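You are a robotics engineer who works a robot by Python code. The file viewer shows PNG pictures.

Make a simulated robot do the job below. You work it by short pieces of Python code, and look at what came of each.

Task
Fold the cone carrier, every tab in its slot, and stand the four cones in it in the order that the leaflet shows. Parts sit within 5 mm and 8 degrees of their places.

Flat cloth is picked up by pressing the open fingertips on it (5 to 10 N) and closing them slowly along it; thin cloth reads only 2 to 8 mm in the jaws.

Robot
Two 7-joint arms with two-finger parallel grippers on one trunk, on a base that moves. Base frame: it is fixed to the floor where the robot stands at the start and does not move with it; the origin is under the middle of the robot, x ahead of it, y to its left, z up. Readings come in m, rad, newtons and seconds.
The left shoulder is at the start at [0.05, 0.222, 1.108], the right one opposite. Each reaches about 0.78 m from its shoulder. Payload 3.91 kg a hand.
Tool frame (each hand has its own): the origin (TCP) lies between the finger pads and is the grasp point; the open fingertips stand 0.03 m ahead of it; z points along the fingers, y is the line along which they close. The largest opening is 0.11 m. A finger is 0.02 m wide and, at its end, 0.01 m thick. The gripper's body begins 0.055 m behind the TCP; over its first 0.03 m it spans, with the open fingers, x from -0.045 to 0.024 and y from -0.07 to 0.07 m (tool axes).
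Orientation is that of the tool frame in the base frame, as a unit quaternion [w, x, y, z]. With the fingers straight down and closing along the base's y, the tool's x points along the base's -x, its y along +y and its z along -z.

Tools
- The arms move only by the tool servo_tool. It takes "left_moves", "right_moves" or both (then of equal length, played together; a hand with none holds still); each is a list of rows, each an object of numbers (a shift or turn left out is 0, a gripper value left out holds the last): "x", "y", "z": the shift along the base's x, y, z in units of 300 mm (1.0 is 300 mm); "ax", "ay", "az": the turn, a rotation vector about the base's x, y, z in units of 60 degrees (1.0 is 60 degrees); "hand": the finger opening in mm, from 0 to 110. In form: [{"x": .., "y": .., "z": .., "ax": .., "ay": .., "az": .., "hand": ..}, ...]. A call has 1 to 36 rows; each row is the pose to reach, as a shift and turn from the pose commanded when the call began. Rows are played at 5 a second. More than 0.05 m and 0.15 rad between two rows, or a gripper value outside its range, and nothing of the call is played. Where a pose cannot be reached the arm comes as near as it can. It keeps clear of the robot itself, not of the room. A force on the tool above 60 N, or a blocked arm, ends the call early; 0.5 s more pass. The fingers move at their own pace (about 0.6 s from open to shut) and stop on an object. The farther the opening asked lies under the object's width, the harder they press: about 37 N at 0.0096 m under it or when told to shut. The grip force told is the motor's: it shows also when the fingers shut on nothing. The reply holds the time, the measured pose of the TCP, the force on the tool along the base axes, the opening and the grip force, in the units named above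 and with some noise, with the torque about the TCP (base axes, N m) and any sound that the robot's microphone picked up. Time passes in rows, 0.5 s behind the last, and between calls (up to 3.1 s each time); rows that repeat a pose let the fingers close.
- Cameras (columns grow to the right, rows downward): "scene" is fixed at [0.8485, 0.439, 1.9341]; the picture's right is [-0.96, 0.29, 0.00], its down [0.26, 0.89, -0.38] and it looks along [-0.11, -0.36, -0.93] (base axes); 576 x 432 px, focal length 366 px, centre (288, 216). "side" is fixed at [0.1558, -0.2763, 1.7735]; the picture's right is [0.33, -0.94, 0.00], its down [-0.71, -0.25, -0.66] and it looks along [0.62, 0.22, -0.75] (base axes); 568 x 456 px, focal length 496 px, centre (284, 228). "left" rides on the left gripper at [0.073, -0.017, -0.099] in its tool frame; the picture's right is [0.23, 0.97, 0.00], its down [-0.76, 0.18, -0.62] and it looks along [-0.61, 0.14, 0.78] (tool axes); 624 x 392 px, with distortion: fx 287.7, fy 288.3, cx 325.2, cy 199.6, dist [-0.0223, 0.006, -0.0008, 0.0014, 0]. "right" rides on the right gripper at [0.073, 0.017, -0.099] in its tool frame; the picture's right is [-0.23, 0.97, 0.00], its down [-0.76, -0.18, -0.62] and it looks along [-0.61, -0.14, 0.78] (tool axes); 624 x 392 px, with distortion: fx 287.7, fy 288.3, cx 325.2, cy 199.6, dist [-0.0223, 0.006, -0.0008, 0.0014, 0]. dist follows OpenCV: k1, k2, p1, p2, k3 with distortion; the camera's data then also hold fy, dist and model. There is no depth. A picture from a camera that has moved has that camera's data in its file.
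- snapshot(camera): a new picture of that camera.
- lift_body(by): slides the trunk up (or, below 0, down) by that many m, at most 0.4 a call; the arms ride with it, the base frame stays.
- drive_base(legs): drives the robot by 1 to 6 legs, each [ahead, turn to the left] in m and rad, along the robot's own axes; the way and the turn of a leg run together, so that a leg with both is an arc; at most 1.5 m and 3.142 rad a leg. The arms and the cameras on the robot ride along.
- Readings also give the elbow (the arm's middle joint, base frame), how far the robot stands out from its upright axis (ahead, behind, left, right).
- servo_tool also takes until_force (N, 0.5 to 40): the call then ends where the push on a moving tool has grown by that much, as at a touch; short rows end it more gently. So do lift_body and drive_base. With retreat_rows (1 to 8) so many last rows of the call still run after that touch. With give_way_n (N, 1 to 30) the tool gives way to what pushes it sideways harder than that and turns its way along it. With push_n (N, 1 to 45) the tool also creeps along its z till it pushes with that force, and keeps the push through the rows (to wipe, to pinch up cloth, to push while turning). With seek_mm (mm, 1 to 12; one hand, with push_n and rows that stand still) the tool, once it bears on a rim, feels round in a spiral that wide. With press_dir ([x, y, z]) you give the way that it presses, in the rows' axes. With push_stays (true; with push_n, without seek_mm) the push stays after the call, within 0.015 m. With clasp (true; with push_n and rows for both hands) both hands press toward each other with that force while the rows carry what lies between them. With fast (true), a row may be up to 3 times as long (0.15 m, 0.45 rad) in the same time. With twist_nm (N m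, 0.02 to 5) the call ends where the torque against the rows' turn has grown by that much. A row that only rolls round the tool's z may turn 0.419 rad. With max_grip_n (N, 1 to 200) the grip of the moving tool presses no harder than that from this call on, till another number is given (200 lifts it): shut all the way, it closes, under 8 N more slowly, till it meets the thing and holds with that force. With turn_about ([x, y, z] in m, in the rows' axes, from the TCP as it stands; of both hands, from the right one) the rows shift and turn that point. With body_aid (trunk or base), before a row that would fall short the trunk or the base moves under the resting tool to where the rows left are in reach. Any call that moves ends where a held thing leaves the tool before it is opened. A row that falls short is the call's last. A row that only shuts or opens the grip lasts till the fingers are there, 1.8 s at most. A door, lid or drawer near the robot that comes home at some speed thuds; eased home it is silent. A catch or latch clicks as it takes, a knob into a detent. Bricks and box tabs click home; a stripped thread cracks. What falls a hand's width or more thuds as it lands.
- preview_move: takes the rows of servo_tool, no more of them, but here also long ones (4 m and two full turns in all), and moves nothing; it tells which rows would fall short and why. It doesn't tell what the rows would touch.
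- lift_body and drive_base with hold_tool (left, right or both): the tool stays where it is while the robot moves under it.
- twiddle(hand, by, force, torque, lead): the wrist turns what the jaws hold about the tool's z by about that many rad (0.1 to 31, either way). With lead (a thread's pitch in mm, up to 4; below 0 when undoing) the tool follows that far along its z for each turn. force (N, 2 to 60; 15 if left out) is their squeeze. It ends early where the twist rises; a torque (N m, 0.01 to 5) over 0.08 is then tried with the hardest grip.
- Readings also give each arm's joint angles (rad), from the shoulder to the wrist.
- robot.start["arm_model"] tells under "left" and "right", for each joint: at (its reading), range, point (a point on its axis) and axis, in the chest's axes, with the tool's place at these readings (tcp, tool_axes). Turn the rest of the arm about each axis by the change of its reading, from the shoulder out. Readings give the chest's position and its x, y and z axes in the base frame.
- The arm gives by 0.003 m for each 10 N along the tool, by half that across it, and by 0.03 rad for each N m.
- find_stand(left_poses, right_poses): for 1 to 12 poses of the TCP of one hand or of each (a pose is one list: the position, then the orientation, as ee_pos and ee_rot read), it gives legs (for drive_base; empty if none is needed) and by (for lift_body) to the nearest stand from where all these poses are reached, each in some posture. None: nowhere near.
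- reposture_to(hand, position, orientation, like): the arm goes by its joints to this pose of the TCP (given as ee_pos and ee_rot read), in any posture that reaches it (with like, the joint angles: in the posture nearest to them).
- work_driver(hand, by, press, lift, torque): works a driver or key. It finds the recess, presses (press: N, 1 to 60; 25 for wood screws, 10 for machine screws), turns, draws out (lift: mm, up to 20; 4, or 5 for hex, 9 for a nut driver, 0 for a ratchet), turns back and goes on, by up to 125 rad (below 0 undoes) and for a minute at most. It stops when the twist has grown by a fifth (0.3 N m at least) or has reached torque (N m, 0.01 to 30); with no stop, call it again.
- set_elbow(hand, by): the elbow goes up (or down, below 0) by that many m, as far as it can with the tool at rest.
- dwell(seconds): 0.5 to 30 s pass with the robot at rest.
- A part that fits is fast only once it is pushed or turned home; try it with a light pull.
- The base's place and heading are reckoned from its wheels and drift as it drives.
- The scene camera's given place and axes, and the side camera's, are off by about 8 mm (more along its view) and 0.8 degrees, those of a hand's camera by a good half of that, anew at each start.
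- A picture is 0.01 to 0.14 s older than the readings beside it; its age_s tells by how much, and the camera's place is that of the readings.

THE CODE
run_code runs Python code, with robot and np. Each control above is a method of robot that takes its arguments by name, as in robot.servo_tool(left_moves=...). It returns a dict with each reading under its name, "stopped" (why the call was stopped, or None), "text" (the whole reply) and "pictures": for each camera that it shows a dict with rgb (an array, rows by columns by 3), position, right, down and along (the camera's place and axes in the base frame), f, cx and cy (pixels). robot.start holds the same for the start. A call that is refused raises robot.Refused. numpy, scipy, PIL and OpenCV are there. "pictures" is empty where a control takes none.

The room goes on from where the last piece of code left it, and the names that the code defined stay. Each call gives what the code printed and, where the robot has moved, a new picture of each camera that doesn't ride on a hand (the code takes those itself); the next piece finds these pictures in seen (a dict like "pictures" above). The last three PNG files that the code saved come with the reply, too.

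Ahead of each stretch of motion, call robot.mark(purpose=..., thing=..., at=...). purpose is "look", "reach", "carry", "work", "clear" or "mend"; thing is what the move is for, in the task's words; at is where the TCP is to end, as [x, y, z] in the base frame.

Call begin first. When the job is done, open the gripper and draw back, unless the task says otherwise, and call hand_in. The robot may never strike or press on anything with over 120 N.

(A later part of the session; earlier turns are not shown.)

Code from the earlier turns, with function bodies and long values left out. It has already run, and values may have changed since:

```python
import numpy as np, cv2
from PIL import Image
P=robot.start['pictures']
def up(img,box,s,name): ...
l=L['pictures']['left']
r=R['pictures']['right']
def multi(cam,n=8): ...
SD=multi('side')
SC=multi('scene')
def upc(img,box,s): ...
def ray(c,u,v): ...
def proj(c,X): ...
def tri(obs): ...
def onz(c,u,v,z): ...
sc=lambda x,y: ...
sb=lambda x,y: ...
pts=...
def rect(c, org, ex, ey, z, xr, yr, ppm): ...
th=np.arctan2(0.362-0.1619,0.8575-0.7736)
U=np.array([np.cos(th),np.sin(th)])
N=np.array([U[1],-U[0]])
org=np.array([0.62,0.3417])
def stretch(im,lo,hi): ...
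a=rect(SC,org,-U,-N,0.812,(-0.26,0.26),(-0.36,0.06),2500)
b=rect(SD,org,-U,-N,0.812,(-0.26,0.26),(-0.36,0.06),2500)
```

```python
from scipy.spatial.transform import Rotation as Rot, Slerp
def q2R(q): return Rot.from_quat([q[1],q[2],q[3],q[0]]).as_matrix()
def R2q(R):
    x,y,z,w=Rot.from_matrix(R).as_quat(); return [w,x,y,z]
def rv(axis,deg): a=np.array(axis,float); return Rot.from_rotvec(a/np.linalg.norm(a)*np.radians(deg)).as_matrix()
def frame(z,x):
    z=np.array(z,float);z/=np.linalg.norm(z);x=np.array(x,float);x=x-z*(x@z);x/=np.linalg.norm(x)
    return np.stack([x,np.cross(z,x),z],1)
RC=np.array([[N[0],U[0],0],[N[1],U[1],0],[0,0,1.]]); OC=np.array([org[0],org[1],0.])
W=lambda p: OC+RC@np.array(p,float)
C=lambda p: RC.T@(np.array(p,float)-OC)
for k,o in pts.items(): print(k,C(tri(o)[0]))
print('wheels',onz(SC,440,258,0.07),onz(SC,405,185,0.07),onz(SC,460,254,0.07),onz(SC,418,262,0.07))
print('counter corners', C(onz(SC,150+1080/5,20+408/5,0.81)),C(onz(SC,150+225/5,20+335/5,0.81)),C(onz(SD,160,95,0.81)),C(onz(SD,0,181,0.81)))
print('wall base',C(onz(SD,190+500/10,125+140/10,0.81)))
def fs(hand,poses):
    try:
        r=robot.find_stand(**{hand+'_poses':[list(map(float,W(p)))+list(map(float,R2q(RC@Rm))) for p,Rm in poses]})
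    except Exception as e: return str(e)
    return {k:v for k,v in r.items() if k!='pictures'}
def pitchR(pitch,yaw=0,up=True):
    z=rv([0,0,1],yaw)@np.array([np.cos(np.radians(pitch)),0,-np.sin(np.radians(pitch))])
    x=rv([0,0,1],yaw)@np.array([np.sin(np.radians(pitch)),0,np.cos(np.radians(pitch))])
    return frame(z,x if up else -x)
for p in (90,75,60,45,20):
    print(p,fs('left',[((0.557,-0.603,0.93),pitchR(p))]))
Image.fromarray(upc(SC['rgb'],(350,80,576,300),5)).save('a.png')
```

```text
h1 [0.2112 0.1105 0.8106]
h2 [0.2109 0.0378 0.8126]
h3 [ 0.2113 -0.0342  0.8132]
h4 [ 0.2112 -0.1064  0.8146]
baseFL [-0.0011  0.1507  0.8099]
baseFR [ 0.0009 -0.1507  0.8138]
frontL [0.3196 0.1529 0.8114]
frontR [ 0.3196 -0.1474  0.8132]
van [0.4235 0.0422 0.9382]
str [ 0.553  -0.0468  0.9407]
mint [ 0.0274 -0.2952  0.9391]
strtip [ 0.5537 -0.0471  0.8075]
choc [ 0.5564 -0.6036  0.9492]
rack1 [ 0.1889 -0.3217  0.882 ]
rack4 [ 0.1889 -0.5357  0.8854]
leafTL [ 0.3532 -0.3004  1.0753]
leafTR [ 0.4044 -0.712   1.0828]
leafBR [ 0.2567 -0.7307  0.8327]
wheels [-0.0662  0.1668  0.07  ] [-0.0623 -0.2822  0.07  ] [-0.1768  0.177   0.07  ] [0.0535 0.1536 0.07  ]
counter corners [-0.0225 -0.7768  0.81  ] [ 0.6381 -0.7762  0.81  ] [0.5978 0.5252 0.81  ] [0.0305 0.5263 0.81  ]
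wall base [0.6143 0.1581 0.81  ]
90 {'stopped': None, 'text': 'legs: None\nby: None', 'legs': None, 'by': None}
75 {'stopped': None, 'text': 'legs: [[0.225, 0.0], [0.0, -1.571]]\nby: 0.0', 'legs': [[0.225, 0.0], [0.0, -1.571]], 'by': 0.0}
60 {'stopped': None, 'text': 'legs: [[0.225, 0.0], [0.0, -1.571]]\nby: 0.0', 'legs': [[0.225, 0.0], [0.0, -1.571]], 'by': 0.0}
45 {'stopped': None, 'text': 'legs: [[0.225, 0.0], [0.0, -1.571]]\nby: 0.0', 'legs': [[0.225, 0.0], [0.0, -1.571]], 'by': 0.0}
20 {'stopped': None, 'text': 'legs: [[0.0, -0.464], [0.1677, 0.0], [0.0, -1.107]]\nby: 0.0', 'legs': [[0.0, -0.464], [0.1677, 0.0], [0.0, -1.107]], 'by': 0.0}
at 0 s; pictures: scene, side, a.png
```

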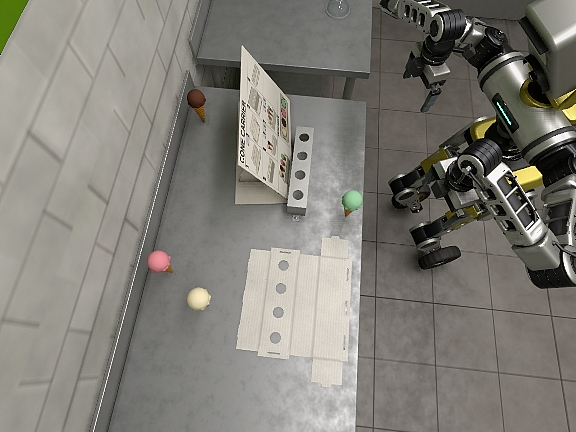

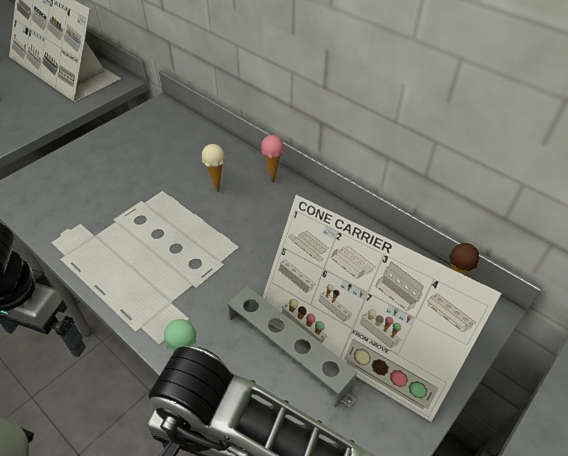

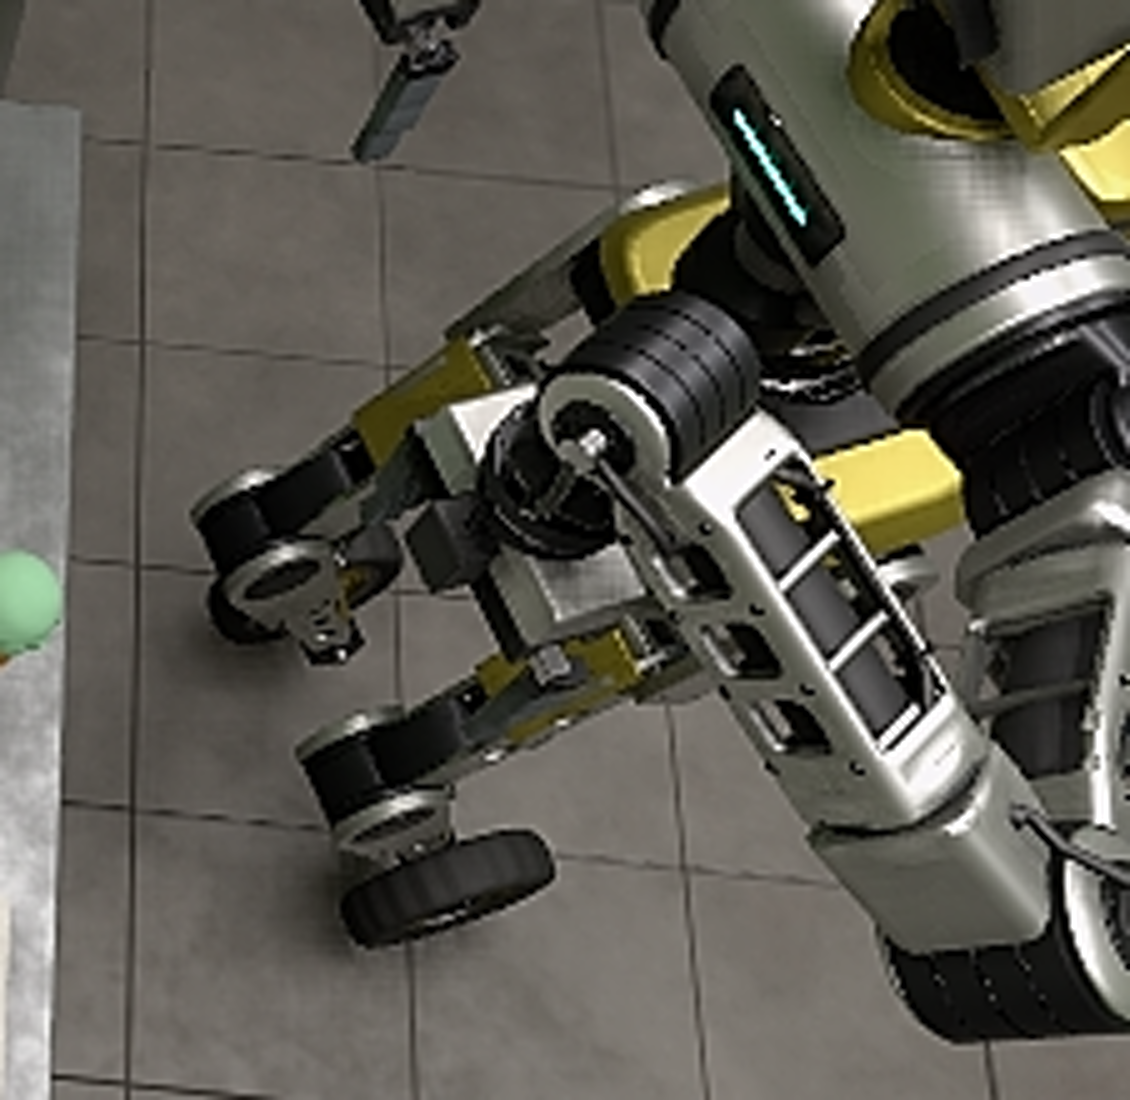

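```python
AM=robot.start['arm_model']
def fk(hand,q):
    m=AM[hand]; T=np.eye(4); P_=[];A_=[]
    for i in range(7):
        p=np.array(m['point'][i]);a=np.array(m['axis'][i]);a=a/np.linalg.norm(a)
        P_.append(T[:3,:3]@p+T[:3,3]);A_.append(T[:3,:3]@a)
        Ri=Rot.from_rotvec(a*(q[i]-m['at'][i])).as_matrix(); Ti=np.eye(4);Ti[:3,:3]=Ri;Ti[:3,3]=p-Ri@p
        T=T@Ti
    return T[:3,:3]@np.array(m['tcp'])+T[:3,3], T[:3,:3]@np.array(m['tool_axes']).T, np.array(P_),np.array(A_)
def ik(hand,q,p,Rm,it=60):
    q=np.array(q,float); rg=np.array(AM[hand]['range']); mid=rg.mean(1); half=(rg[:,1]-rg[:,0])/2
    for _ in range(it):
        t,Rt,P_,A_=fk(hand,q)
        e=np.r_[p-t,0.3*Rot.from_matrix(Rm@Rt.T).as_rotvec()]
        J=np.r_[np.cross(A_,t-P_).T,0.3*A_.T]
        Ji=J.T@np.linalg.inv(J@J.T+1e-4*np.eye(6))
        g=-0.05*((q-mid)/half)**5
        dq=Ji@e+(np.eye(7)-np.linalg.pinv(J)@J)@g
        q=np.clip(q+np.clip(dq,-.2,.2),rg[:,0],rg[:,1])
    t,Rt,P_,A_=fk(hand,q)
    return q,np.linalg.norm(p-t),np.degrees(Rot.from_matrix(Rm@Rt.T).magnitude()),P_
def row(p0,R0,p,Rm,hand=None):
    d=(np.array(p)-p0)/0.3; a=Rot.from_matrix(Rm@R0.T).as_rotvec()/np.radians(60)
    r=dict(x=float(d[0]),y=float(d[1]),z=float(d[2]),ax=float(a[0]),ay=float(a[1]),az=float(a[2]))
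    if hand is not None: r['hand']=float(hand)
    return r
S0=robot.start
def prev0(hand,poses):
    p0=np.array(S0[hand+'_ee_pos']);R0=q2R(S0[hand+'_ee_rot'])
    try: return robot.preview_move(**{hand+'_moves':[row(p0,R0,p,Rm) for p,Rm in poses]})['text']
    except Exception as e: return 'ERR '+str(e)
for D in (0.38,0.45,0.52):
  for hand,s in (('left',1),('right',-1)):
    Rp=frame([1,0,0],[0,s,0]); cr=np.array([D-0.036,s*0.15,0.812])
    ps=[(np.array([D-0.06,s*0.19,0.95]),frame([1,0,-1],[0,s,0])),(cr+[-0.05,s*0.04,0],Rp)]+[(cr+rv([s,0,0],a)@[0,s*0.04,0],rv([s,0,0],a)@Rp) for a in (0,40,80,115)]
    print(D,hand,prev0(hand,ps))
    q=S0[hand+'_joint angles']
    for p,Rm in ps:
        q,e,ea,P_=ik(hand,q,p-np.array([0,0,1.108]),Rm); print('   ',q.round(2),round(e,3),round(ea,1),P_[3].round(2))
```

```text
0.38 left left hand would fall short: row 1, 2, 3, 4, 5, 6 (row 1: joint 4 at its end (1 is at the shoulder); short by 0.063 m and 0.593 rad; another posture of the arm reaches the last pose; with body_aid the robot looks for a place from which the rows are in reach)
    [ 1.54  1.2  -1.71  2.51  0.62 -1.6   0.08] 0.109 18.7 [ 0.18  0.49 -0.01]
    [ 0.35  0.95 -1.76  2.2  -1.35 -1.61  0.35] 0.0 0.0 [ 0.11  0.45 -0.18]
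    [ 0.22  0.94 -1.44  2.14 -1.29 -1.39  0.33] 0.0 0.0 [ 0.1   0.45 -0.19]
    [ 0.19  0.93 -1.37  2.24 -1.26 -1.37 -0.47] 0.0 0.0 [ 0.09  0.45 -0.19]
    [ 0.17  0.85 -1.34  2.27 -1.25 -1.37 -1.28] 0.0 0.0 [ 0.09  0.43 -0.21]
    [ 0.15  0.76 -1.32  2.23 -1.26 -1.36 -1.96] 0.0 0.0 [ 0.09  0.41 -0.23]
0.38 right right hand would fall short: row 1, 2, 3, 4, 5, 6 (row 1: joint 4 at its end (1 is at the shoulder); short by 0.078 m and 0.716 rad; another posture of the arm reaches the last pose; with body_aid the robot looks for a place from which the rows are in reach)
    [ 1.89  1.16 -2.05  2.51 -2.5   1.51 -2.95] 0.113 18.8 [ 0.18 -0.49  0.03]
    [ 1.4  -0.4  -2.57  2.35 -2.4   2.01 -1.06] 0.141 48.7 [ 0.31 -0.1  -0.06]
    [ 1.54 -0.4  -2.57  2.36 -2.66  2.01 -1.24] 0.181 43.0 [ 0.32 -0.1  -0.03]
    [ 1.61 -0.4  -2.57  2.4  -2.61  2.01 -1.92] 0.155 39.5 [ 0.32 -0.1  -0.01]
    [ 1.65 -0.4  -2.57  2.37 -2.56  2.01 -2.67] 0.122 34.1 [ 0.32 -0.1   0.01]
    [ 1.69 -0.4  -2.57  2.26 -2.38  2.01 -3.  ] 0.069 41.7 [ 0.32 -0.1   0.02]
0.45 left left hand would fall short: row 1, 2, 3, 4, 6 (row 1: joint 4 at its end (1 is at the shoulder); short by 0.014 m and 0.14 rad; another posture of the arm reaches the last pose; with body_aid the robot looks for a place from which the rows are in reach)
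    [ 1.61  1.07 -1.73  2.51  0.69 -1.45 -0.  ] 0.013 2.1 [0.21 0.47 0.  ]
    [ 0.64  0.91 -1.86  2.12 -1.12 -1.57  0.42] 0.0 0.0 [ 0.16  0.45 -0.16]
    [ 0.5   0.89 -1.53  2.02 -1.09 -1.33  0.38] 0.0 0.0 [ 0.15  0.44 -0.18]
    [ 0.51  0.9  -1.5   2.11 -1.05 -1.34 -0.41] 0.0 0.0 [ 0.15  0.44 -0.17]
    [ 0.52  0.83 -1.49  2.14 -1.01 -1.38 -1.2 ] 0.0 0.0 [ 0.16  0.43 -0.19]
    [ 0.5   0.75 -1.47  2.1  -1.02 -1.39 -1.86] 0.0 0.0 [ 0.16  0.41 -0.2 ]
0.45 right right hand would fall short: row 1, 2, 3, 4, 5, 6 (row 1: joint 4 at its end (1 is at the shoulder); short by 0.033 m and 0.279 rad; another posture of the arm reaches the last pose; with body_aid the robot looks for a place from which the rows are in reach)
    [ 2.02  0.99 -2.16  2.51 -2.43  1.3  -2.96] 0.013 2.1 [ 0.22 -0.46  0.07]
    [ 1.54 -0.19 -2.57  2.28 -2.86  2.01 -1.51] 0.153 34.2 [ 0.34 -0.16 -0.02]
    [ 1.61 -0.05 -2.57  2.14 -2.86  2.01 -1.62] 0.112 25.4 [ 0.35 -0.2  -0.01]
    [ 1.69 -0.08 -2.57  2.21 -2.86  2.01 -2.31] 0.114 23.9 [ 0.35 -0.19  0.02]
    [ 1.73 -0.15 -2.57  2.22 -2.86  2.01 -3.  ] 0.112 22.7 [ 0.34 -0.17  0.03]
    [ 1.85 -0.4  -2.57  2.18 -2.53  1.88 -3.  ] 0.112 45.4 [ 0.31 -0.1   0.06]
0.52 left left hand would fall short: row 6 (row 6: the arm would meet the robot's body; short by 0.001 m and 0.192 rad; another posture of the arm reaches the last pose; with body_aid the robot looks for a place from which the rows are in reach)
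    [ 1.65  0.99 -1.75  2.29  0.74 -1.3  -0.11] 0.0 0.0 [0.23 0.46 0.01]
    [ 0.83  0.85 -1.87  1.98 -0.95 -1.46  0.49] 0.0 0.0 [ 0.2   0.43 -0.15]
    [ 0.69  0.82 -1.57  1.85 -0.96 -1.24  0.44] 0.0 0.0 [ 0.19  0.43 -0.17]
    [ 0.74  0.83 -1.58  1.93 -0.89 -1.27 -0.33] 0.0 0.0 [ 0.2   0.43 -0.16]
    [ 0.78  0.77 -1.59  1.96 -0.84 -1.32 -1.1 ] 0.0 0.0 [ 0.21  0.42 -0.16]
    [ 0.77  0.7  -1.59  1.93 -0.84 -1.35 -1.75] 0.0 0.0 [ 0.22  0.4  -0.17]
0.52 right right hand would fall short: row 2, 3, 4, 5, 6 (row 2: joint 5 at its end (1 is at the shoulder); short by 0.102 m and 0.646 rad; another posture of the arm reaches the last pose; with body_aid the robot looks for a place from which the rows are in reach)
    [ 2.13  0.85 -2.29  2.29 -2.36  1.07 -3.  ] 0.0 0.0 [ 0.23 -0.44  0.1 ]
    [ 1.62 -0.01 -2.57  2.09 -2.86  1.98 -1.66] 0.102 24.5 [ 0.35 -0.21 -0.  ]
    [ 1.64  0.07 -2.57  1.94 -2.86  1.8  -1.74] 0.08 25.5 [ 0.35 -0.23  0.  ]
    [ 1.72  0.04 -2.57  2.01 -2.86  1.8  -2.45] 0.084 22.8 [ 0.35 -0.22  0.03]
    [ 1.8  -0.09 -2.57  2.05 -2.86  1.8  -3.  ] 0.114 25.4 [ 0.34 -0.18  0.05]
    [ 1.96 -0.4  -2.57  2.07 -2.61  1.64 -3.  ] 0.159 50.6 [ 0.31 -0.1   0.09]
at 0 s; pictures: scene, side
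```

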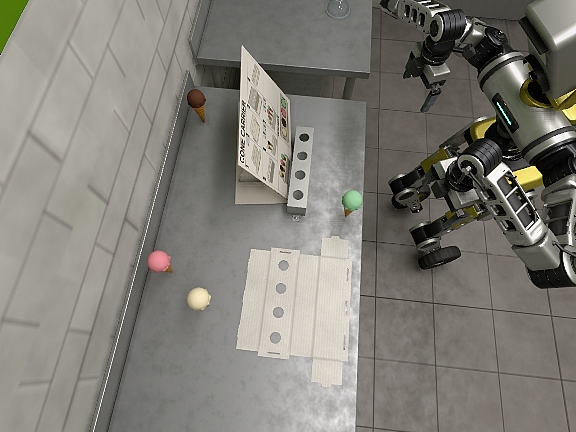

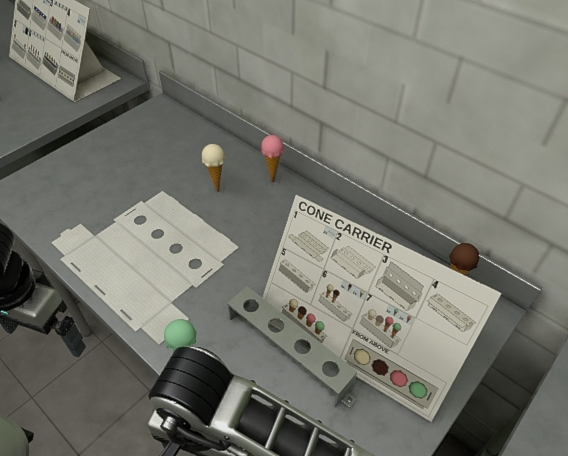

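```python
ZT=0.812
def plan_paths(D,oh=0.06):
    xf=D-oh; xc=xf+0.101
    Rp=frame([1,0,0],[0,1,0]); cr=np.array([xf+0.0136+0.028-0.03,0.15,ZT])
    Rd=pitchR(55,0,False); z=Rd[:,2]
    drag=[(np.array([D+0.115,0,ZT])-0.03*z,Rd),(np.array([xf+0.085,0,ZT])-0.03*z,Rd),(np.array([xf-0.03,0.15,ZT+0.1]),frame([1,0,-0.5],[0,1,-1]))]
    flap=[(cr+[-0.05,0.04,0],Rp)]+[(cr+rv([1,0,0],a)@[0,0.04,0],rv([1,0,0],a)@Rp) for a in (0,40,80,115)]
    c2=np.array([xc,0.08,ZT])
    lip=[(c2+[-0.16,0,0],Rp)]+[(c2+rv([0,1,0],a)@[-0.106,0,0],rv([0,1,0],a)@Rp) for a in (0,45,90,45,0)]
    c3=np.array([xc,0.10,ZT+0.066])
    top=[(c3+rv([0,1,0],a)@[-0.16,0,0],rv([0,1,0],a)@Rp) for a in (45,90,60,30,0)]
    c4=c3+[-0.09,0,0]
    fr=[(c4+rv([0,1,0],a)@[-0.07,0,0],rv([0,1,0],a)@Rp) for a in (-25,-50)]
    return drag+flap,lip,top+fr
for D in (0.52,0.56):
  for dz in (0,0.08,0.16):
    a,b,c=plan_paths(D)
    sh=lambda ps:[(p+[0,0,dz],Rm) for p,Rm in ps]
    print('D',D,'down',dz)
    print('  A',prev0('left',sh(a))[:200])
    print('  B',prev0('left',sh(a[3:5]+b))[:200])
    print('  C',prev0('left',sh(a[3:5]+c))[:200])
```

```text
D 0.52 down 0
  A left hand would fall short: row 8 (row 8: the arm would meet the robot's body; short by 0.001 m and 0.227 rad; another posture of the arm reaches the last pose; with body_aid the robot looks for a pla
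  B every row is in reach
  C every row is in reach
D 0.52 down 0.08
  A left hand would fall short: row 8 (row 8: the arm would meet the robot's body; short by 0.001 m and 0.105 rad; another posture of the arm reaches the last pose; with body_aid the robot looks for a pla
  B every row is in reach
  C every row is in reach
D 0.52 down 0.16
  A left hand would fall short: row 4, 8 (row 4: joint 4 at its end (1 is at the shoulder); short by 0.097 m and 0.803 rad; another posture of the arm reaches the last pose; with body_aid the robot looks 
  B left hand would fall short: row 1 (row 1: joint 4 at its end (1 is at the shoulder); short by 0.047 m and 0.663 rad; another posture of the arm reaches the last pose; with body_aid the robot looks for
  C left hand would fall short: row 1, 4, 7, 8, 9 (row 1: joint 4 at its end (1 is at the shoulder); short by 0.047 m and 0.663 rad; another posture of the arm reaches the last pose; with body_aid the rob
D 0.56 down 0
  A left hand would fall short: row 8 (row 8: the arm would meet the robot's body; short by 0.001 m and 0.454 rad; another posture of the arm reaches the last pose; with body_aid the robot looks for a pla
  B every row is in reach
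  C every row is in reach
D 0.56 down 0.08
  A left hand would fall short: row 8 (row 8: the arm would meet the robot's body; short by 0.001 m and 0.087 rad; another posture of the arm reaches the last pose; with body_aid the robot looks for a pla
  B every row is in reach
  C left hand would fall short: row 4 (row 4: the arm is stretched; short by 0.006 m and 0.035 rad; another posture of the arm reaches the last pose; with body_aid the robot looks for a place from which t
D 0.56 down 0.16
  A every row is in reach
  B every row is in reach
  C left hand would fall short: row 4 (row 4: the arm is stretched; short by 0.024 m and 0.157 rad; another posture of the arm reaches the last pose; with body_aid the robot looks for a place from which t
at 0 s; pictures: scene, side
```

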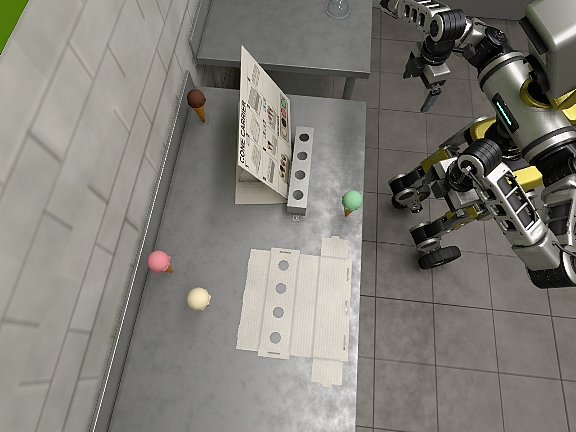

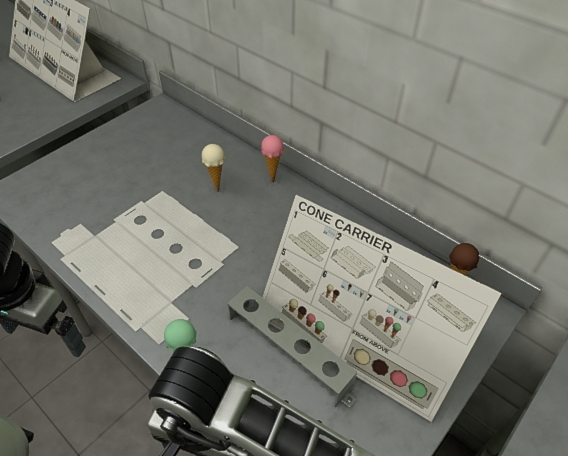

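```python
def stand_legs(cur,tgt_xy,tgt_h):
    d=np.array(tgt_xy)-np.array(cur[:2]); a=np.arctan2(d[1],d[0]); w=lambda t:(t+np.pi)%(2*np.pi)-np.pi
    return [[0.0,float(w(a-cur[2]))],[float(np.linalg.norm(d)),0.0],[0.0,float(w(tgt_h-a))]]
hN=np.arctan2(N[1],N[0])
legs=stand_legs(S0['robot x, y, heading'],W([-0.569,0,0])[:2],hN); print(legs)
robot.mark(purpose='reach',thing='cone carrier blank',at=[float(v) for v in W([0.07,0,0.84])])
S=robot.drive_base(legs=legs); print(S['text'])
print(C(np.r_[S['robot x, y, heading'][:2],0]),np.degrees(S['robot x, y, heading'][2]-hN))
def snap(cam,name=None,s=2):
    c=robot.snapshot(camera=cam)['pictures'][cam]
    if name: Image.fromarray(cv2.resize(c['rgb'],None,fx=s,fy=s,interpolation=cv2.INTER_CUBIC)).save(name)
    return c
l1=snap('left','a.png'); r1=snap('right','b.png')
```

```text
[[0.0, 1.410131227816728], [0.5652648653245231, 0.0], [0.0, -1.803155831943847]]
t: 11.1
left_ee_pos: [0.5453, 0.5518, 1.1155]
left_ee_rot: [0.0, 0.215, 0.977, 0.0]
left_contact_force: [-1.6, 0.8, 0.0]
left_moment: [-0.02, 0.01, -0.02]
left_finger_gap: 0.1101
left_gripper_force: 0.0
left_joint angles: [1.85, 0.759, -1.253, 1.791, 1.908, -2.011, 1.141]
left_elbow: [0.5243, 0.8125, 1.177]
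right_ee_pos: [0.34, 0.2956, 1.1316]
right_ee_rot: [0.0, 0.217, 0.976, 0.0]
right_contact_force: [0.0, 0.3, -0.2]
right_moment: [0.02, -0.04, 0.02]
right_finger_gap: 0.1099
right_gripper_force: 0.1
right_joint angles: [1.876, 0.646, -1.126, 1.99, -1.045, 2.011, -1.62]
right_elbow: [0.2068, 0.0756, 1.1908]
trunk travel left (down, up): [-0.35, 0.132]
robot x, y, heading: [0.109, 0.5439, -0.44]
stands out: [0.438, 0.293, 0.482, 0.455]
chest position: [0.1096, 0.5478, 1.1082]
chest axes: [[0.9072, -0.4206, 0.0], [0.4206, 0.9072, -0.0001], [0.0001, 0.0001, 1.0]]
[-0.5494 -0.0111  0.    ] -2.462308806420025
at 11 s; pictures: scene, side, a.png, b.png
```

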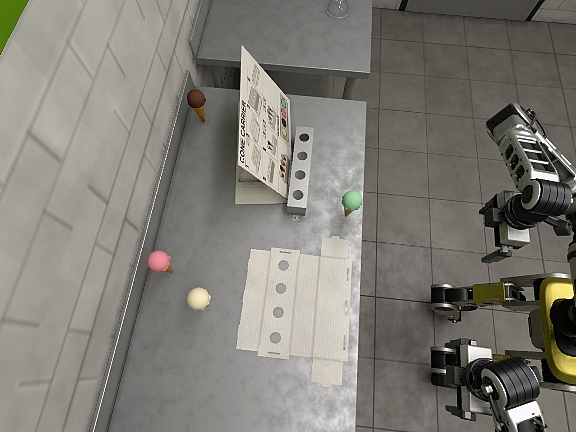

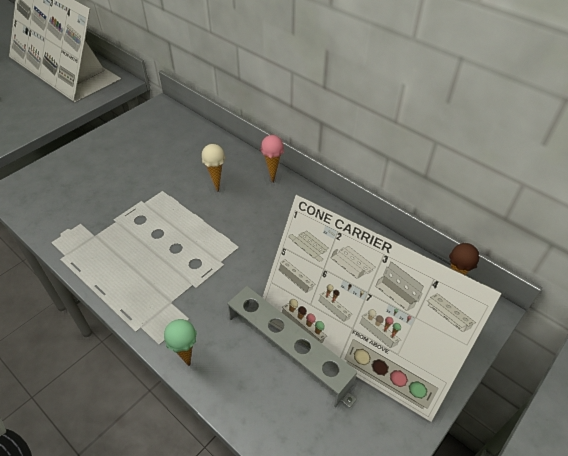

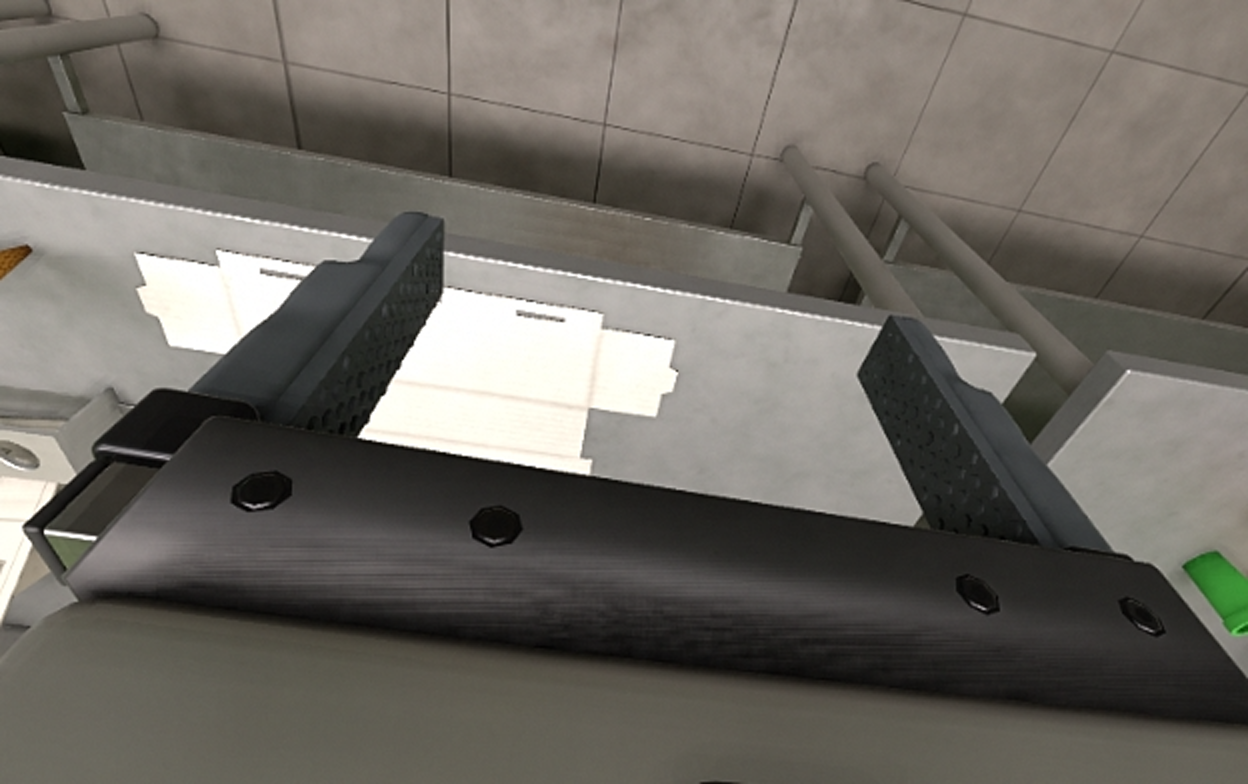

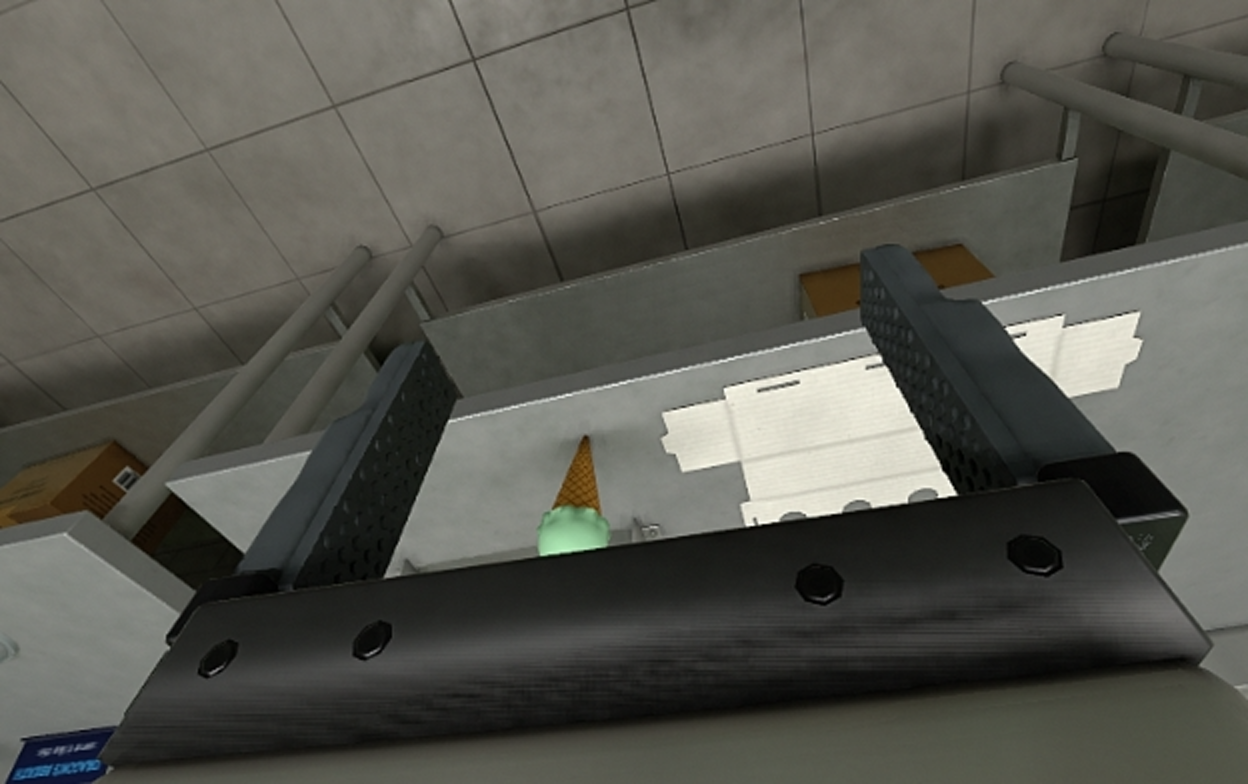

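```python
from scipy.optimize import least_squares
from scipy.ndimage import map_coordinates, gaussian_filter
SD1=multi('side',4); SC1=multi('scene',4); l1=multi('left',4); r1=multi('right',4)
for c,h in ((l1,'left'),(r1,'right')):
    Rt=q2R(S[h+'_ee_rot']); p=np.array(S[h+'_ee_pos'])
    tips=[p+Rt@np.array([x,y,0.03]) for y in (-.055,.055) for x in (.01,-.01)]
    print(h,proj(c,tips).round(1).tolist(), 'cam in tool',Rt.T@(c['position']-p))
def draw(c,polys,s=2,col=(255,0,0),img=None,box=None):
    im=c['rgb'] if img is None else img
    x0,y0=(0,0) if box is None else box[:2]
    if box is not None: im=im[box[1]:box[3],box[0]:box[2]]
    im=cv2.resize(im,None,fx=s,fy=s,interpolation=cv2.INTER_CUBIC).copy()
    for pl in polys:
        pl=np.array(pl); pp=np.concatenate([np.linspace(pl[i],pl[i+1],8) for i in range(len(pl)-1)]) if len(pl)>1 else pl
        ok=((pp-c['position'])@c['along'])>0.02
        if ok.sum()<1: continue
        uv=((proj(c,pp[ok])-[x0,y0])*s-0.5)
        if len(pl)==1: cv2.circle(im,tuple(int(round(t)) for t in uv[0]),3,col,1)
        else: cv2.polylines(im,[(np.clip(uv,-1e5,1e5)*16).astype(np.int32)],False,col,1,cv2.LINE_AA,4)
    return im
def outline(G):
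    hw,lip,wb,hb,wt,hf,fl,f0,f1,oh=G
    half=[(0,0),(0,hw),(f0,hw),(f0,hw+fl),(f1,hw+fl),(f1,hw),(wb+hb,hw),(wb+hb,hw+oh),(wb+hb+wt,hw+oh),(wb+hb+wt,hw),(wb+hb+wt+hf,hw),(wb+hb+wt+hf,0)]
    return np.array(half+[(a,-b) for a,b in half[::-1]])
G0=[0.15,0.011,0.101,0.066,0.089,0.064,0.063,0.0136,0.0986,0.012]
ol=[W([a,b,0.812]) for a,b in outline(G0)]
Image.fromarray(draw(l1,[ol],3,box=(40,90,380,260))).save('a.png')
Image.fromarray(draw(r1,[ol],3,box=(260,110,600,290))).save('b.png')
Image.fromarray(np.vstack([np.hstack([upc(l1['rgb'],(190,95,240,165),8),upc(l1['rgb'],(420,145,470,215),8)]),np.hstack([upc(r1['rgb'],(190,150,240,220),8),upc(r1['rgb'],(420,110,470,180),8)])])).save('c.png')
```

```text
left [[215.4, 120.8], [215.5, 157.7], [435.1, 166.7], [418.7, 196.7]] cam in tool [ 0.0737 -0.0178 -0.096 ]
right [[218.3, 162.6], [234.2, 192.4], [434.3, 116.6], [434.2, 153.2]] cam in tool [ 0.0737  0.0169 -0.0995]
at 11 s; pictures: a.png, b.png, c.png
```

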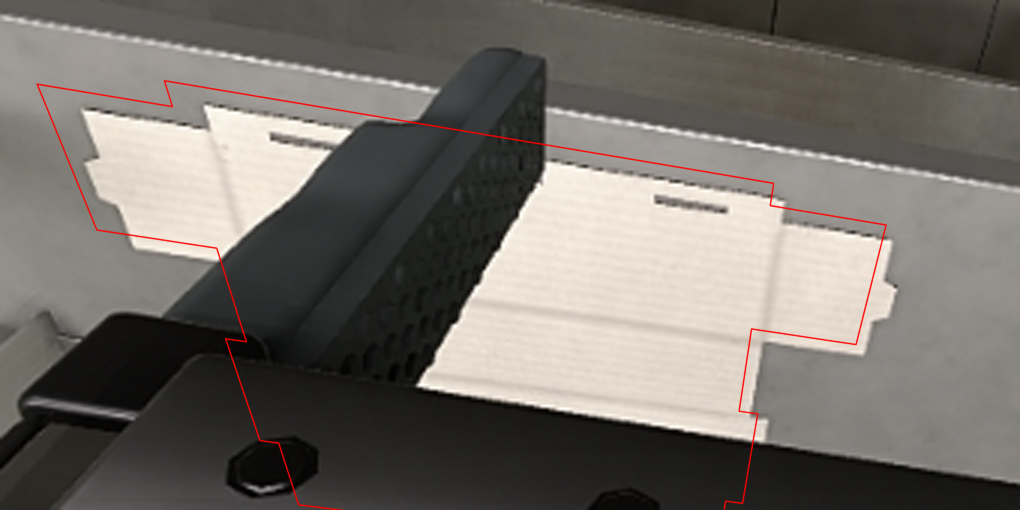

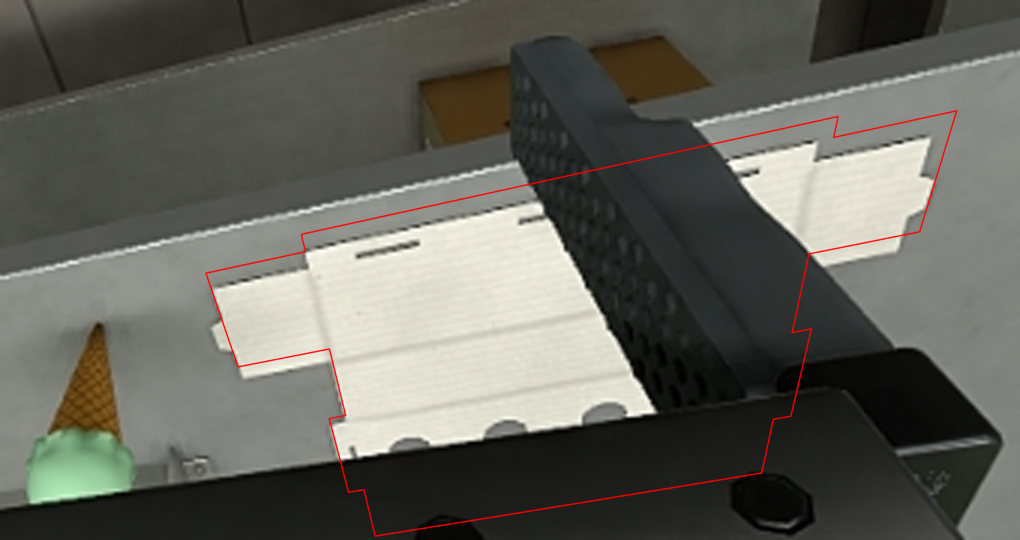

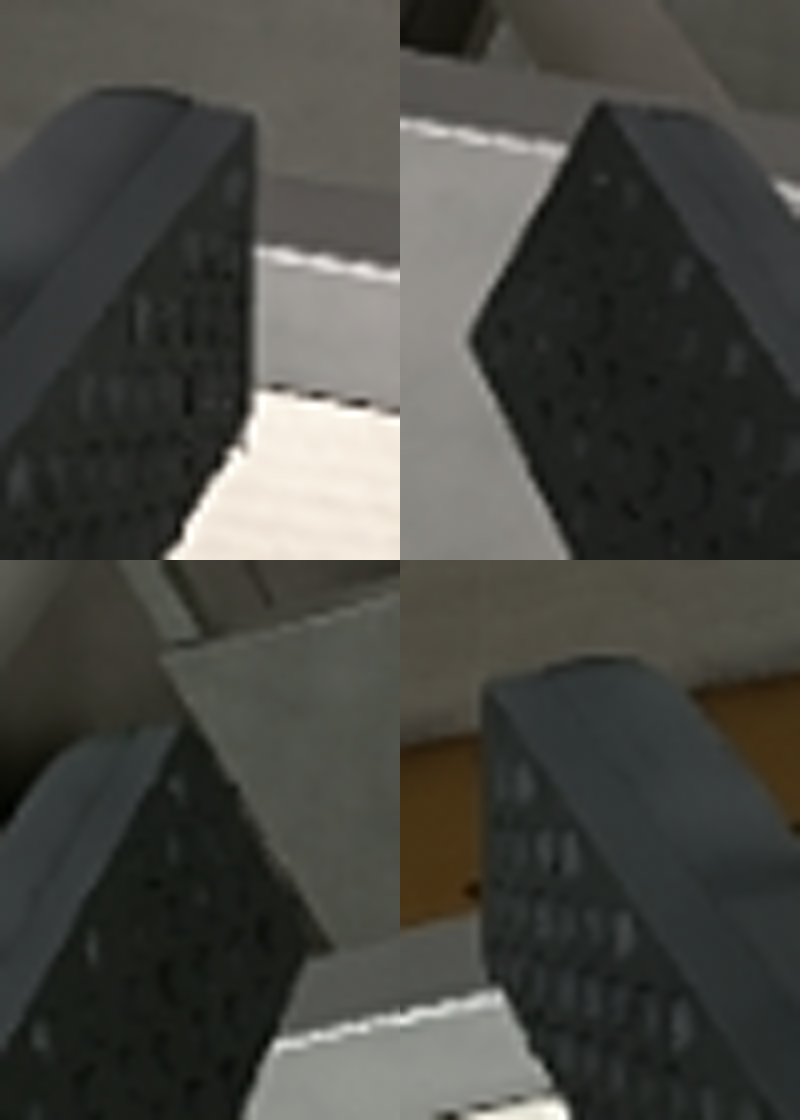

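```python
# hand-camera pose -> corrected
def adj(c,d):
    # d: 3 shift (cam axes), 3 rot (cam axes)
    A=np.stack([c['right'],c['down'],c['along']],1); 
    u_,_,v_=np.linalg.svd(A); A=u_@v_
    A2=A@Rot.from_rotvec(d[3:]).as_matrix()
    e=dict(c); e['position']=np.array(c['position'])+A@d[:3]; e['right'],e['down'],e['along']=A2.T
    return e
def mv(c,o,piv=(0.109,0.544)):
    Rz=rv([0,0,1],np.degrees(o[2])); pv=np.array([piv[0],piv[1],0]); e=dict(c)
    e['position']=Rz@(c['position']-pv)+pv+[o[0],o[1],0]
    for k in ('right','down','along'): e[k]=Rz@c[k]
    return e
NOM={'left':dict(position=np.array([0.073,-0.017,-0.099])),'right':dict(position=np.array([0.073,0.017,-0.099]))}
def multi(cam,n=6):
    ims=[robot.snapshot(camera=cam)['pictures'][cam] for i in range(n)]
    d=dict(ims[-1]); d['rgb']=np.mean([i['rgb'].astype(float) for i in ims],0).round().astype(np.uint8)
    for k in ('position','right','down','along'): d[k]=np.mean([i[k] for i in ims],0)
    d['spread']=np.std([i['position'] for i in ims],0)
    return d
l1=multi('left',8); r1=multi('right',8); print(l1['spread'],l1['position'],r1['spread'])
for h,c,St in (('left',l,S0),('right',r,S0),('left',P['left'],S0),('right',P['right'],S0),('left',l1,S),('right',r1,S)):
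    Rt=q2R(St[h+'_ee_rot']); p=np.array(St[h+'_ee_pos'])
    print(h,Rt.T@(c['position']-p),Rt.T@c['right'],Rt.T@c['down'],Rt.T@c['along'])
for h in ('left','right'):
    t,Rt,_,_=fk(h,S[h+'_joint angles']); A=np.array(S['chest axes']); print(h,A@t+S['chest position'],A.T@t+S['chest position'],S[h+'_ee_pos'])
```

```text
[0. 0. 0.] [0.4709 0.5666 1.2115] [0. 0. 0.]
left [ 0.0715 -0.0158 -0.0976] [0.2274 0.9738 0.0031] [-0.7604  0.1795 -0.6243] [-0.6085  0.1396  0.7813]
right [ 0.0739  0.0183 -0.0992] [-0.2288  0.9734  0.0005] [-0.7609 -0.1786 -0.6239] [-0.6072 -0.1432  0.7816]
left [ 0.0715 -0.0158 -0.0976] [0.2274 0.9738 0.0031] [-0.7604  0.1795 -0.6243] [-0.6085  0.1396  0.7813]
right [ 0.0739  0.0183 -0.0992] [-0.2288  0.9734  0.0005] [-0.7609 -0.1786 -0.6239] [-0.6072 -0.1432  0.7816]
left [ 0.0737 -0.0178 -0.096 ] [ 0.2259  0.9742 -0.0006] [-0.7631  0.1765 -0.6217] [-0.6056  0.1409  0.7833]
right [ 0.0737  0.0169 -0.0995] [-0.2257  0.9742 -0.0025] [-0.762  -0.1781 -0.6226] [-0.6069 -0.1387  0.7825]
left [0.3875 0.8827 1.1159] [0.5447 0.5521 1.1158] [0.5453, 0.5518, 1.1155]
right [0.4501 0.5603 1.1329] [0.3392 0.296  1.1329] [0.34, 0.2956, 1.1316]
at 11 s; pictures: none, as the robot has not moved
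```

```python
def nomcam(h,c):
    s=1 if h=='left' else -1
    e=dict(c); e['position']=np.array([0.073,-0.017*s,-0.0985]); e['right']=np.array([0.2272*s,0.9738,0]);e['down']=np.array([-0.7616,0.1777*s,-0.6232]);e['along']=np.array([-0.6069,0.1416*s,0.7821]); return e
tipobs={'left':[(221.8,109.3),(221.8,149),(445.5,157.8),(429,187.7)],'right':[(213.5,170.5),(228.5,199),(430.3,125.5),(430.3,161)]}
def feats(G):
    hw,lip,wb,hb,wt,hf,fl,f0,f1,oh=G; F={}
    for n,s in (('L',1),('R',-1)):
        F.update({'base'+n:(0,s*hw),'ffo'+n:(f0,s*(hw+fl)),'fro'+n:(f1,s*(hw+fl)),'topn'+n:(wb+hb,s*(hw+oh)),'topf'+n:(wb+hb+wt,s*(hw+oh)),'far'+n:(wb+hb+wt+hf,s*hw)})
    return F
k3=lambda o,d:{k:(o[0]+x/o[2],o[1]+y/o[2]) for k,(x,y) in d.items()}
def fromrect(c,d): return {k:tuple(proj(c,W([0.36-y/2500,0.26-x/2500,0.812]))[0]) for k,(x,y) in d.items()}
OBS=[('left',l1,1,k3((40,90,3),dict(ffoR=(82,109),baseR=(204,104),froR=(135,248),baseL=(785,200),ffoL=(892,239),froL=(864,354),topnL=(768,419)))),
('right',r1,1,k3((260,110,3),dict(ffoR=(214,289),froR=(244,378),baseR=(306,251),baseL=(815,141),ffoL=(930,137),froL=(899,250),topnR=(335,425)))),
('left',l,0,k3((240,140,6),dict(ffoR=(221,58),froR=(77,269),baseR=(446,142),baseL=(1171,583),ffoL=(1259,679),topnR=(125,484)))),
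('right',r,0,k3((0,0,2),dict(baseR=(1089,317),ffoR=(1014,320)))),
('scene',SC,0,fromrect(SC,dict(baseL=(275,887),baseR=(1029,887),ffoL=(118,854),ffoR=(1187,853),froL=(118,640),froR=(1188,641),topnL=(246,470),topnR=(1060,471),topfL=(246,244),topfR=(1060,243),farL=(275,82),farR=(1030,82)))),
('side',SD,0,fromrect(SD,dict(baseL=(271,918),baseR=(1018,911),ffoL=(111,885),ffoR=(1174,876),froL=(110,672),froR=(1172,662),topnL=(238,508),topnR=(1046,499),topfL=(236,280),topfR=(1044,274),farL=(265,124),farR=(1013,118))))]
def unpack(x):
    return dict(left=x[0:6],right=x[6:12],scene=x[12:18],side=x[18:24],odo=x[24:27],bl=x[27:31],G=x[31:41],tip=x[41:44])
def res(x):
    u=unpack(x); r_=[]; F=feats(u['G']); bl=u['bl']
    for h,c,od,d in OBS:
        e=adj(c,u[h]); 
        if od: e=mv(e,u['odo'])
        for k,uv in d.items():
            p=rv([0,0,1],np.degrees(bl[3]))@np.array([*F[k],0])+bl[:3]
            r_+=list((proj(e,W(p))[0]-uv)/0.6)
    for h in ('left','right'):
        e=adj(nomcam(h,l1),u[h]); t=u['tip']
        tips=[[x_*t[0],y_*t[1],t[2]] for y_ in (-1,1) for x_ in (1,-1)]
        r_+=list(((proj(e,tips)-np.array(tipobs[h]))/1.0).ravel())
        r_+=list(u[h][:3]/0.003)+list(u[h][3:]/0.005)
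    for h in ('scene','side'): r_+=list(u[h][:3]/np.array([0.006,0.006,0.012]))+list(u[h][3:]/0.009)
    r_+=list(u['odo']/[0.01,0.01,0.02])+list((u['G']-G0)/0.005)+list((u['tip']-[0.01,0.055,0.03])/[0.0007,0.0004,0.001])
    return np.array(r_)
x0=np.r_[np.zeros(27),0,0,0.812,0,G0,0.01,0.055,0.03]
sol=least_squares(res,x0,x_scale=0.01); u=unpack(sol.x); sd=unpack(np.sqrt(np.diag(np.linalg.inv(sol.jac.T@sol.jac))))
print(2*sol.cost,len(sol.fun))
for k in u: print(k,u[k],'+-',sd[k])
```

```text
36.5710721820898 148
left [-0.0048  0.0025  0.0038  0.0033 -0.0004  0.001 ] +- [0.0005 0.0008 0.0012 0.0032 0.0026 0.0022]
right [ 0.0025 -0.0037 -0.0012  0.0003  0.0007  0.    ] +- [0.0005 0.0008 0.0012 0.0031 0.0027 0.0023]
scene [-0.002   0.0037  0.0153 -0.0074 -0.0036 -0.001 ] +- [0.0051 0.0051 0.0051 0.0046 0.0046 0.0041]
side [-0.0001 -0.0009  0.0077  0.0009  0.0101  0.0014] +- [0.0043 0.0045 0.0052 0.0036 0.0038 0.0037]
odo [-0.008   0.0061  0.0001] +- [0.0014 0.0028 0.0032]
bl [0.0103 0.0057 0.7979 0.0024] +- [0.0017 0.0022 0.003  0.0033]
G [0.1499 0.011  0.1008 0.0658 0.0908 0.0638 0.0634 0.0139 0.0995 0.0118] +- [0.0009 0.005  0.0036 0.0036 0.0012 0.0012 0.0005 0.0005 0.0008 0.0006]
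tip [0.0099 0.0552 0.0295] +- [0.0002 0.0004 0.0009]
at 11 s; pictures: none, as the robot has not moved
```

```python
CAL={k:u[k].copy() for k in ('left','right','scene','side')}; ODO=u['odo'].copy(); G=u['G'].copy()
o_true=W([u['bl'][0],u['bl'][1],0]); ang=hN+u['bl'][3]-ODO[2]
OC=o_true-np.array([ODO[0],ODO[1],0]); RC=rv([0,0,1],np.degrees(ang)); print(OC,np.degrees(ang))
def toC(c):
    e=dict(c); e['position']=C(c['position'])
    for k in ('right','down','along'): e[k]=RC.T@c[k]
    return e
def cam(name,n=3):
    c=adj(multi(name,n),CAL[name])
    if name in('scene','side'): c=mv(c,-ODO)
    return toC(c)
FIX={k:cam(k,4) for k in ('scene','side')}
print('edge',onz(FIX['side'],0,219,0.797),onz(FIX['side'],200,446,0.797),onz(FIX['scene'],361.5,250,0.797),onz(FIX['scene'],357,400,0.797))
CMD={}
def pose(h,St=None):
    St=St or S
    return C(St[h+'_ee_pos']),RC.T@q2R(St[h+'_ee_rot'])
def setcmd(h): CMD[h]=pose(h)
for h in ('left','right'): setcmd(h); print(h,CMD[h])
CMD['left']=(CMD['left'][0],RC.T@np.array(S['chest axes']).T@frame([0,0,-1],[-1,0,0]))
CMD['right']=(CMD['right'][0],CMD['left'][1].copy())
def rowsC(h,ps):
    p0,R0=CMD[h]
    return [row(W(p0),RC@R0,W(t[0]),RC@t[1],t[2] if len(t)>2 else None) for t in ps]
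def prev(**kw):
    try: return robot.preview_move(**{h+'_moves':rowsC(h,ps) for h,ps in kw.items()})['text']
    except Exception as e: return 'ERR '+str(e)
ZT=0.798
RpL=frame([1,0,0],[0,1,0]); RpR=frame([1,0,0],[0,-1,0])
Rd=pitchR(55,0,False); zd=Rd[:,2]
for dz in (0,0.05,0.10,0.14):
    cr=np.array([-0.085+0.0136+0.028-0.03,0.15,ZT+dz])
    ps=[(np.array([0.085,0,ZT+dz])-0.03*zd,Rd),(np.array([0.0,0,ZT+dz])-0.03*zd,Rd),(np.array([-0.12,0.15,ZT+dz+0.08]),frame([1,0,-0.5],[0,1,-1])),(cr+[-0.05,0.04,0],RpL)]+[(cr+rv([1,0,0],a)@[0,0.04,0],rv([1,0,0],a)@RpL) for a in (0,40,80,90,100,110,120,130)]
    print(dz,prev(left=ps))
```

```text
[0.6397 0.3369 0.    ] -22.61745741601102
edge [-0.0311  0.3862  0.797 ] [-0.0685 -0.435   0.797 ] [-0.0282 -0.1842  0.797 ] [-0.0299  0.2458  0.797 ]
left (array([-0.1698,  0.1621,  1.1155]), array([[-0.9993,  0.0385,  0.    ],
       [ 0.0385,  0.9993,  0.    ],
       [ 0.    ,  0.    , -1.    ]]))
right (array([-0.2608, -0.1533,  1.1316]), array([[-0.9991,  0.0428,  0.    ],
       [ 0.0428,  0.9991,  0.    ],
       [ 0.    ,  0.    , -1.    ]]))
0 left hand would fall short: row 9, 10, 11, 12 (row 9: the arm would meet the robot's body; short by 0.001 m and 0.227 rad; another posture of the arm reaches the last pose; with body_aid the robot looks for a place from which the rows are in reach)
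0.05 left hand would fall short: row 9, 10, 11, 12 (row 9: the arm would meet the robot's body; short by 0.001 m and 0.14 rad; another posture of the arm reaches the last pose; with body_aid the robot looks for a place from which the rows are in reach)
0.1 left hand would fall short: row 9, 10, 11, 12 (row 9: the arm would meet the robot's body; short by 0.001 m and 0.14 rad; another posture of the arm reaches the last pose; with body_aid the robot looks for a place from which the rows are in reach)
0.14 left hand would fall short: row 9, 10, 11 (row 9: the arm would meet the robot's body; short by 0.001 m and 0.105 rad; another posture of the arm reaches the last pose; with body_aid the robot looks for a place from which the rows are in reach)
at 11 s; pictures: scene, side
```

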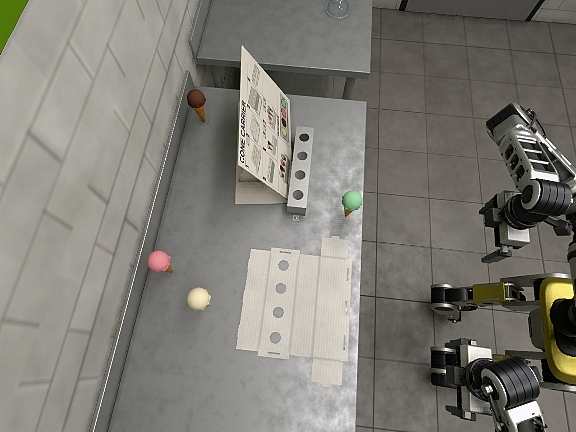

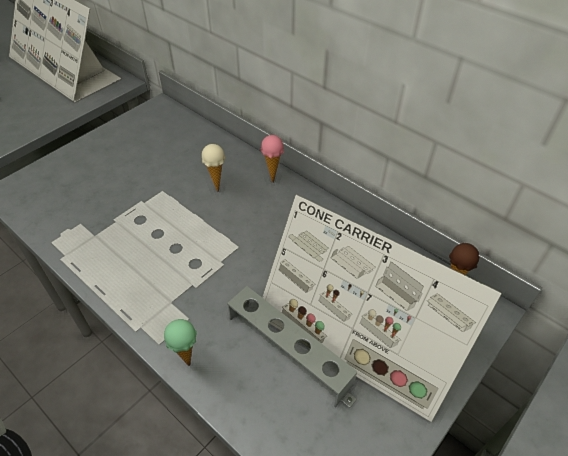

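```python
def flap_poses(s,yaw,xf,dz=0,angles=(0,),r_tip=0.036,depth=0.030,yc=0.0):
    # fingertip centre at depth behind flap front edge, r_tip from crease
    z=np.array([np.cos(np.radians(yaw)),-s*np.sin(np.radians(yaw)),0]); Rp=frame(z,[0,s,0])
    cr=np.array([xf+0.0139+depth,yc+s*0.15,ZT-0.001+dz]); off=np.array([0,s*r_tip,0])-0.03*z
    return [(cr+rv([s,0,0],a)@off,rv([s,0,0],a)@Rp) for a in angles]
for yaw in (20,30):
  for dz in (0,0.08):
    fp=flap_poses(1,yaw,-0.085,dz,(0,40,80,90,100,110,120,130))
    ps=[(np.array([0.085,0,ZT+dz])-0.03*zd,Rd),(np.array([0.0,0,ZT+dz])-0.03*zd,Rd),(np.array([-0.12,0.15,ZT+dz+0.08]),frame([1,-0.2,-0.5],[0,1,-1])),(fp[0][0]-0.05*fp[0][1][:,2],fp[0][1])]+fp
    print(yaw,dz,prev(left=ps))
```

```text
20 0 left hand would fall short: row 9, 10, 11, 12 (row 9: the arm would meet the robot's body; short by 0.001 m and 0.192 rad; another posture of the arm reaches the last pose; with body_aid the robot looks for a place from which the rows are in reach)
20 0.08 left hand would fall short: row 9, 10, 11, 12 (row 9: the arm would meet the robot's body; short by 0.001 m and 0.14 rad; another posture of the arm reaches the last pose; with body_aid the robot looks for a place from which the rows are in reach)
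30 0 left hand would fall short: row 9, 10, 11, 12 (row 9: the arm would meet the robot's body; short by 0.001 m and 0.192 rad; another posture of the arm reaches the last pose; with body_aid the robot looks for a place from which the rows are in reach)
30 0.08 left hand would fall short: row 9, 10, 11, 12 (row 9: the arm would meet the robot's body; short by 0.001 m and 0.14 rad; another posture of the arm reaches the last pose; with body_aid the robot looks for a place from which the rows are in reach)
at 11 s; pictures: scene, side
```

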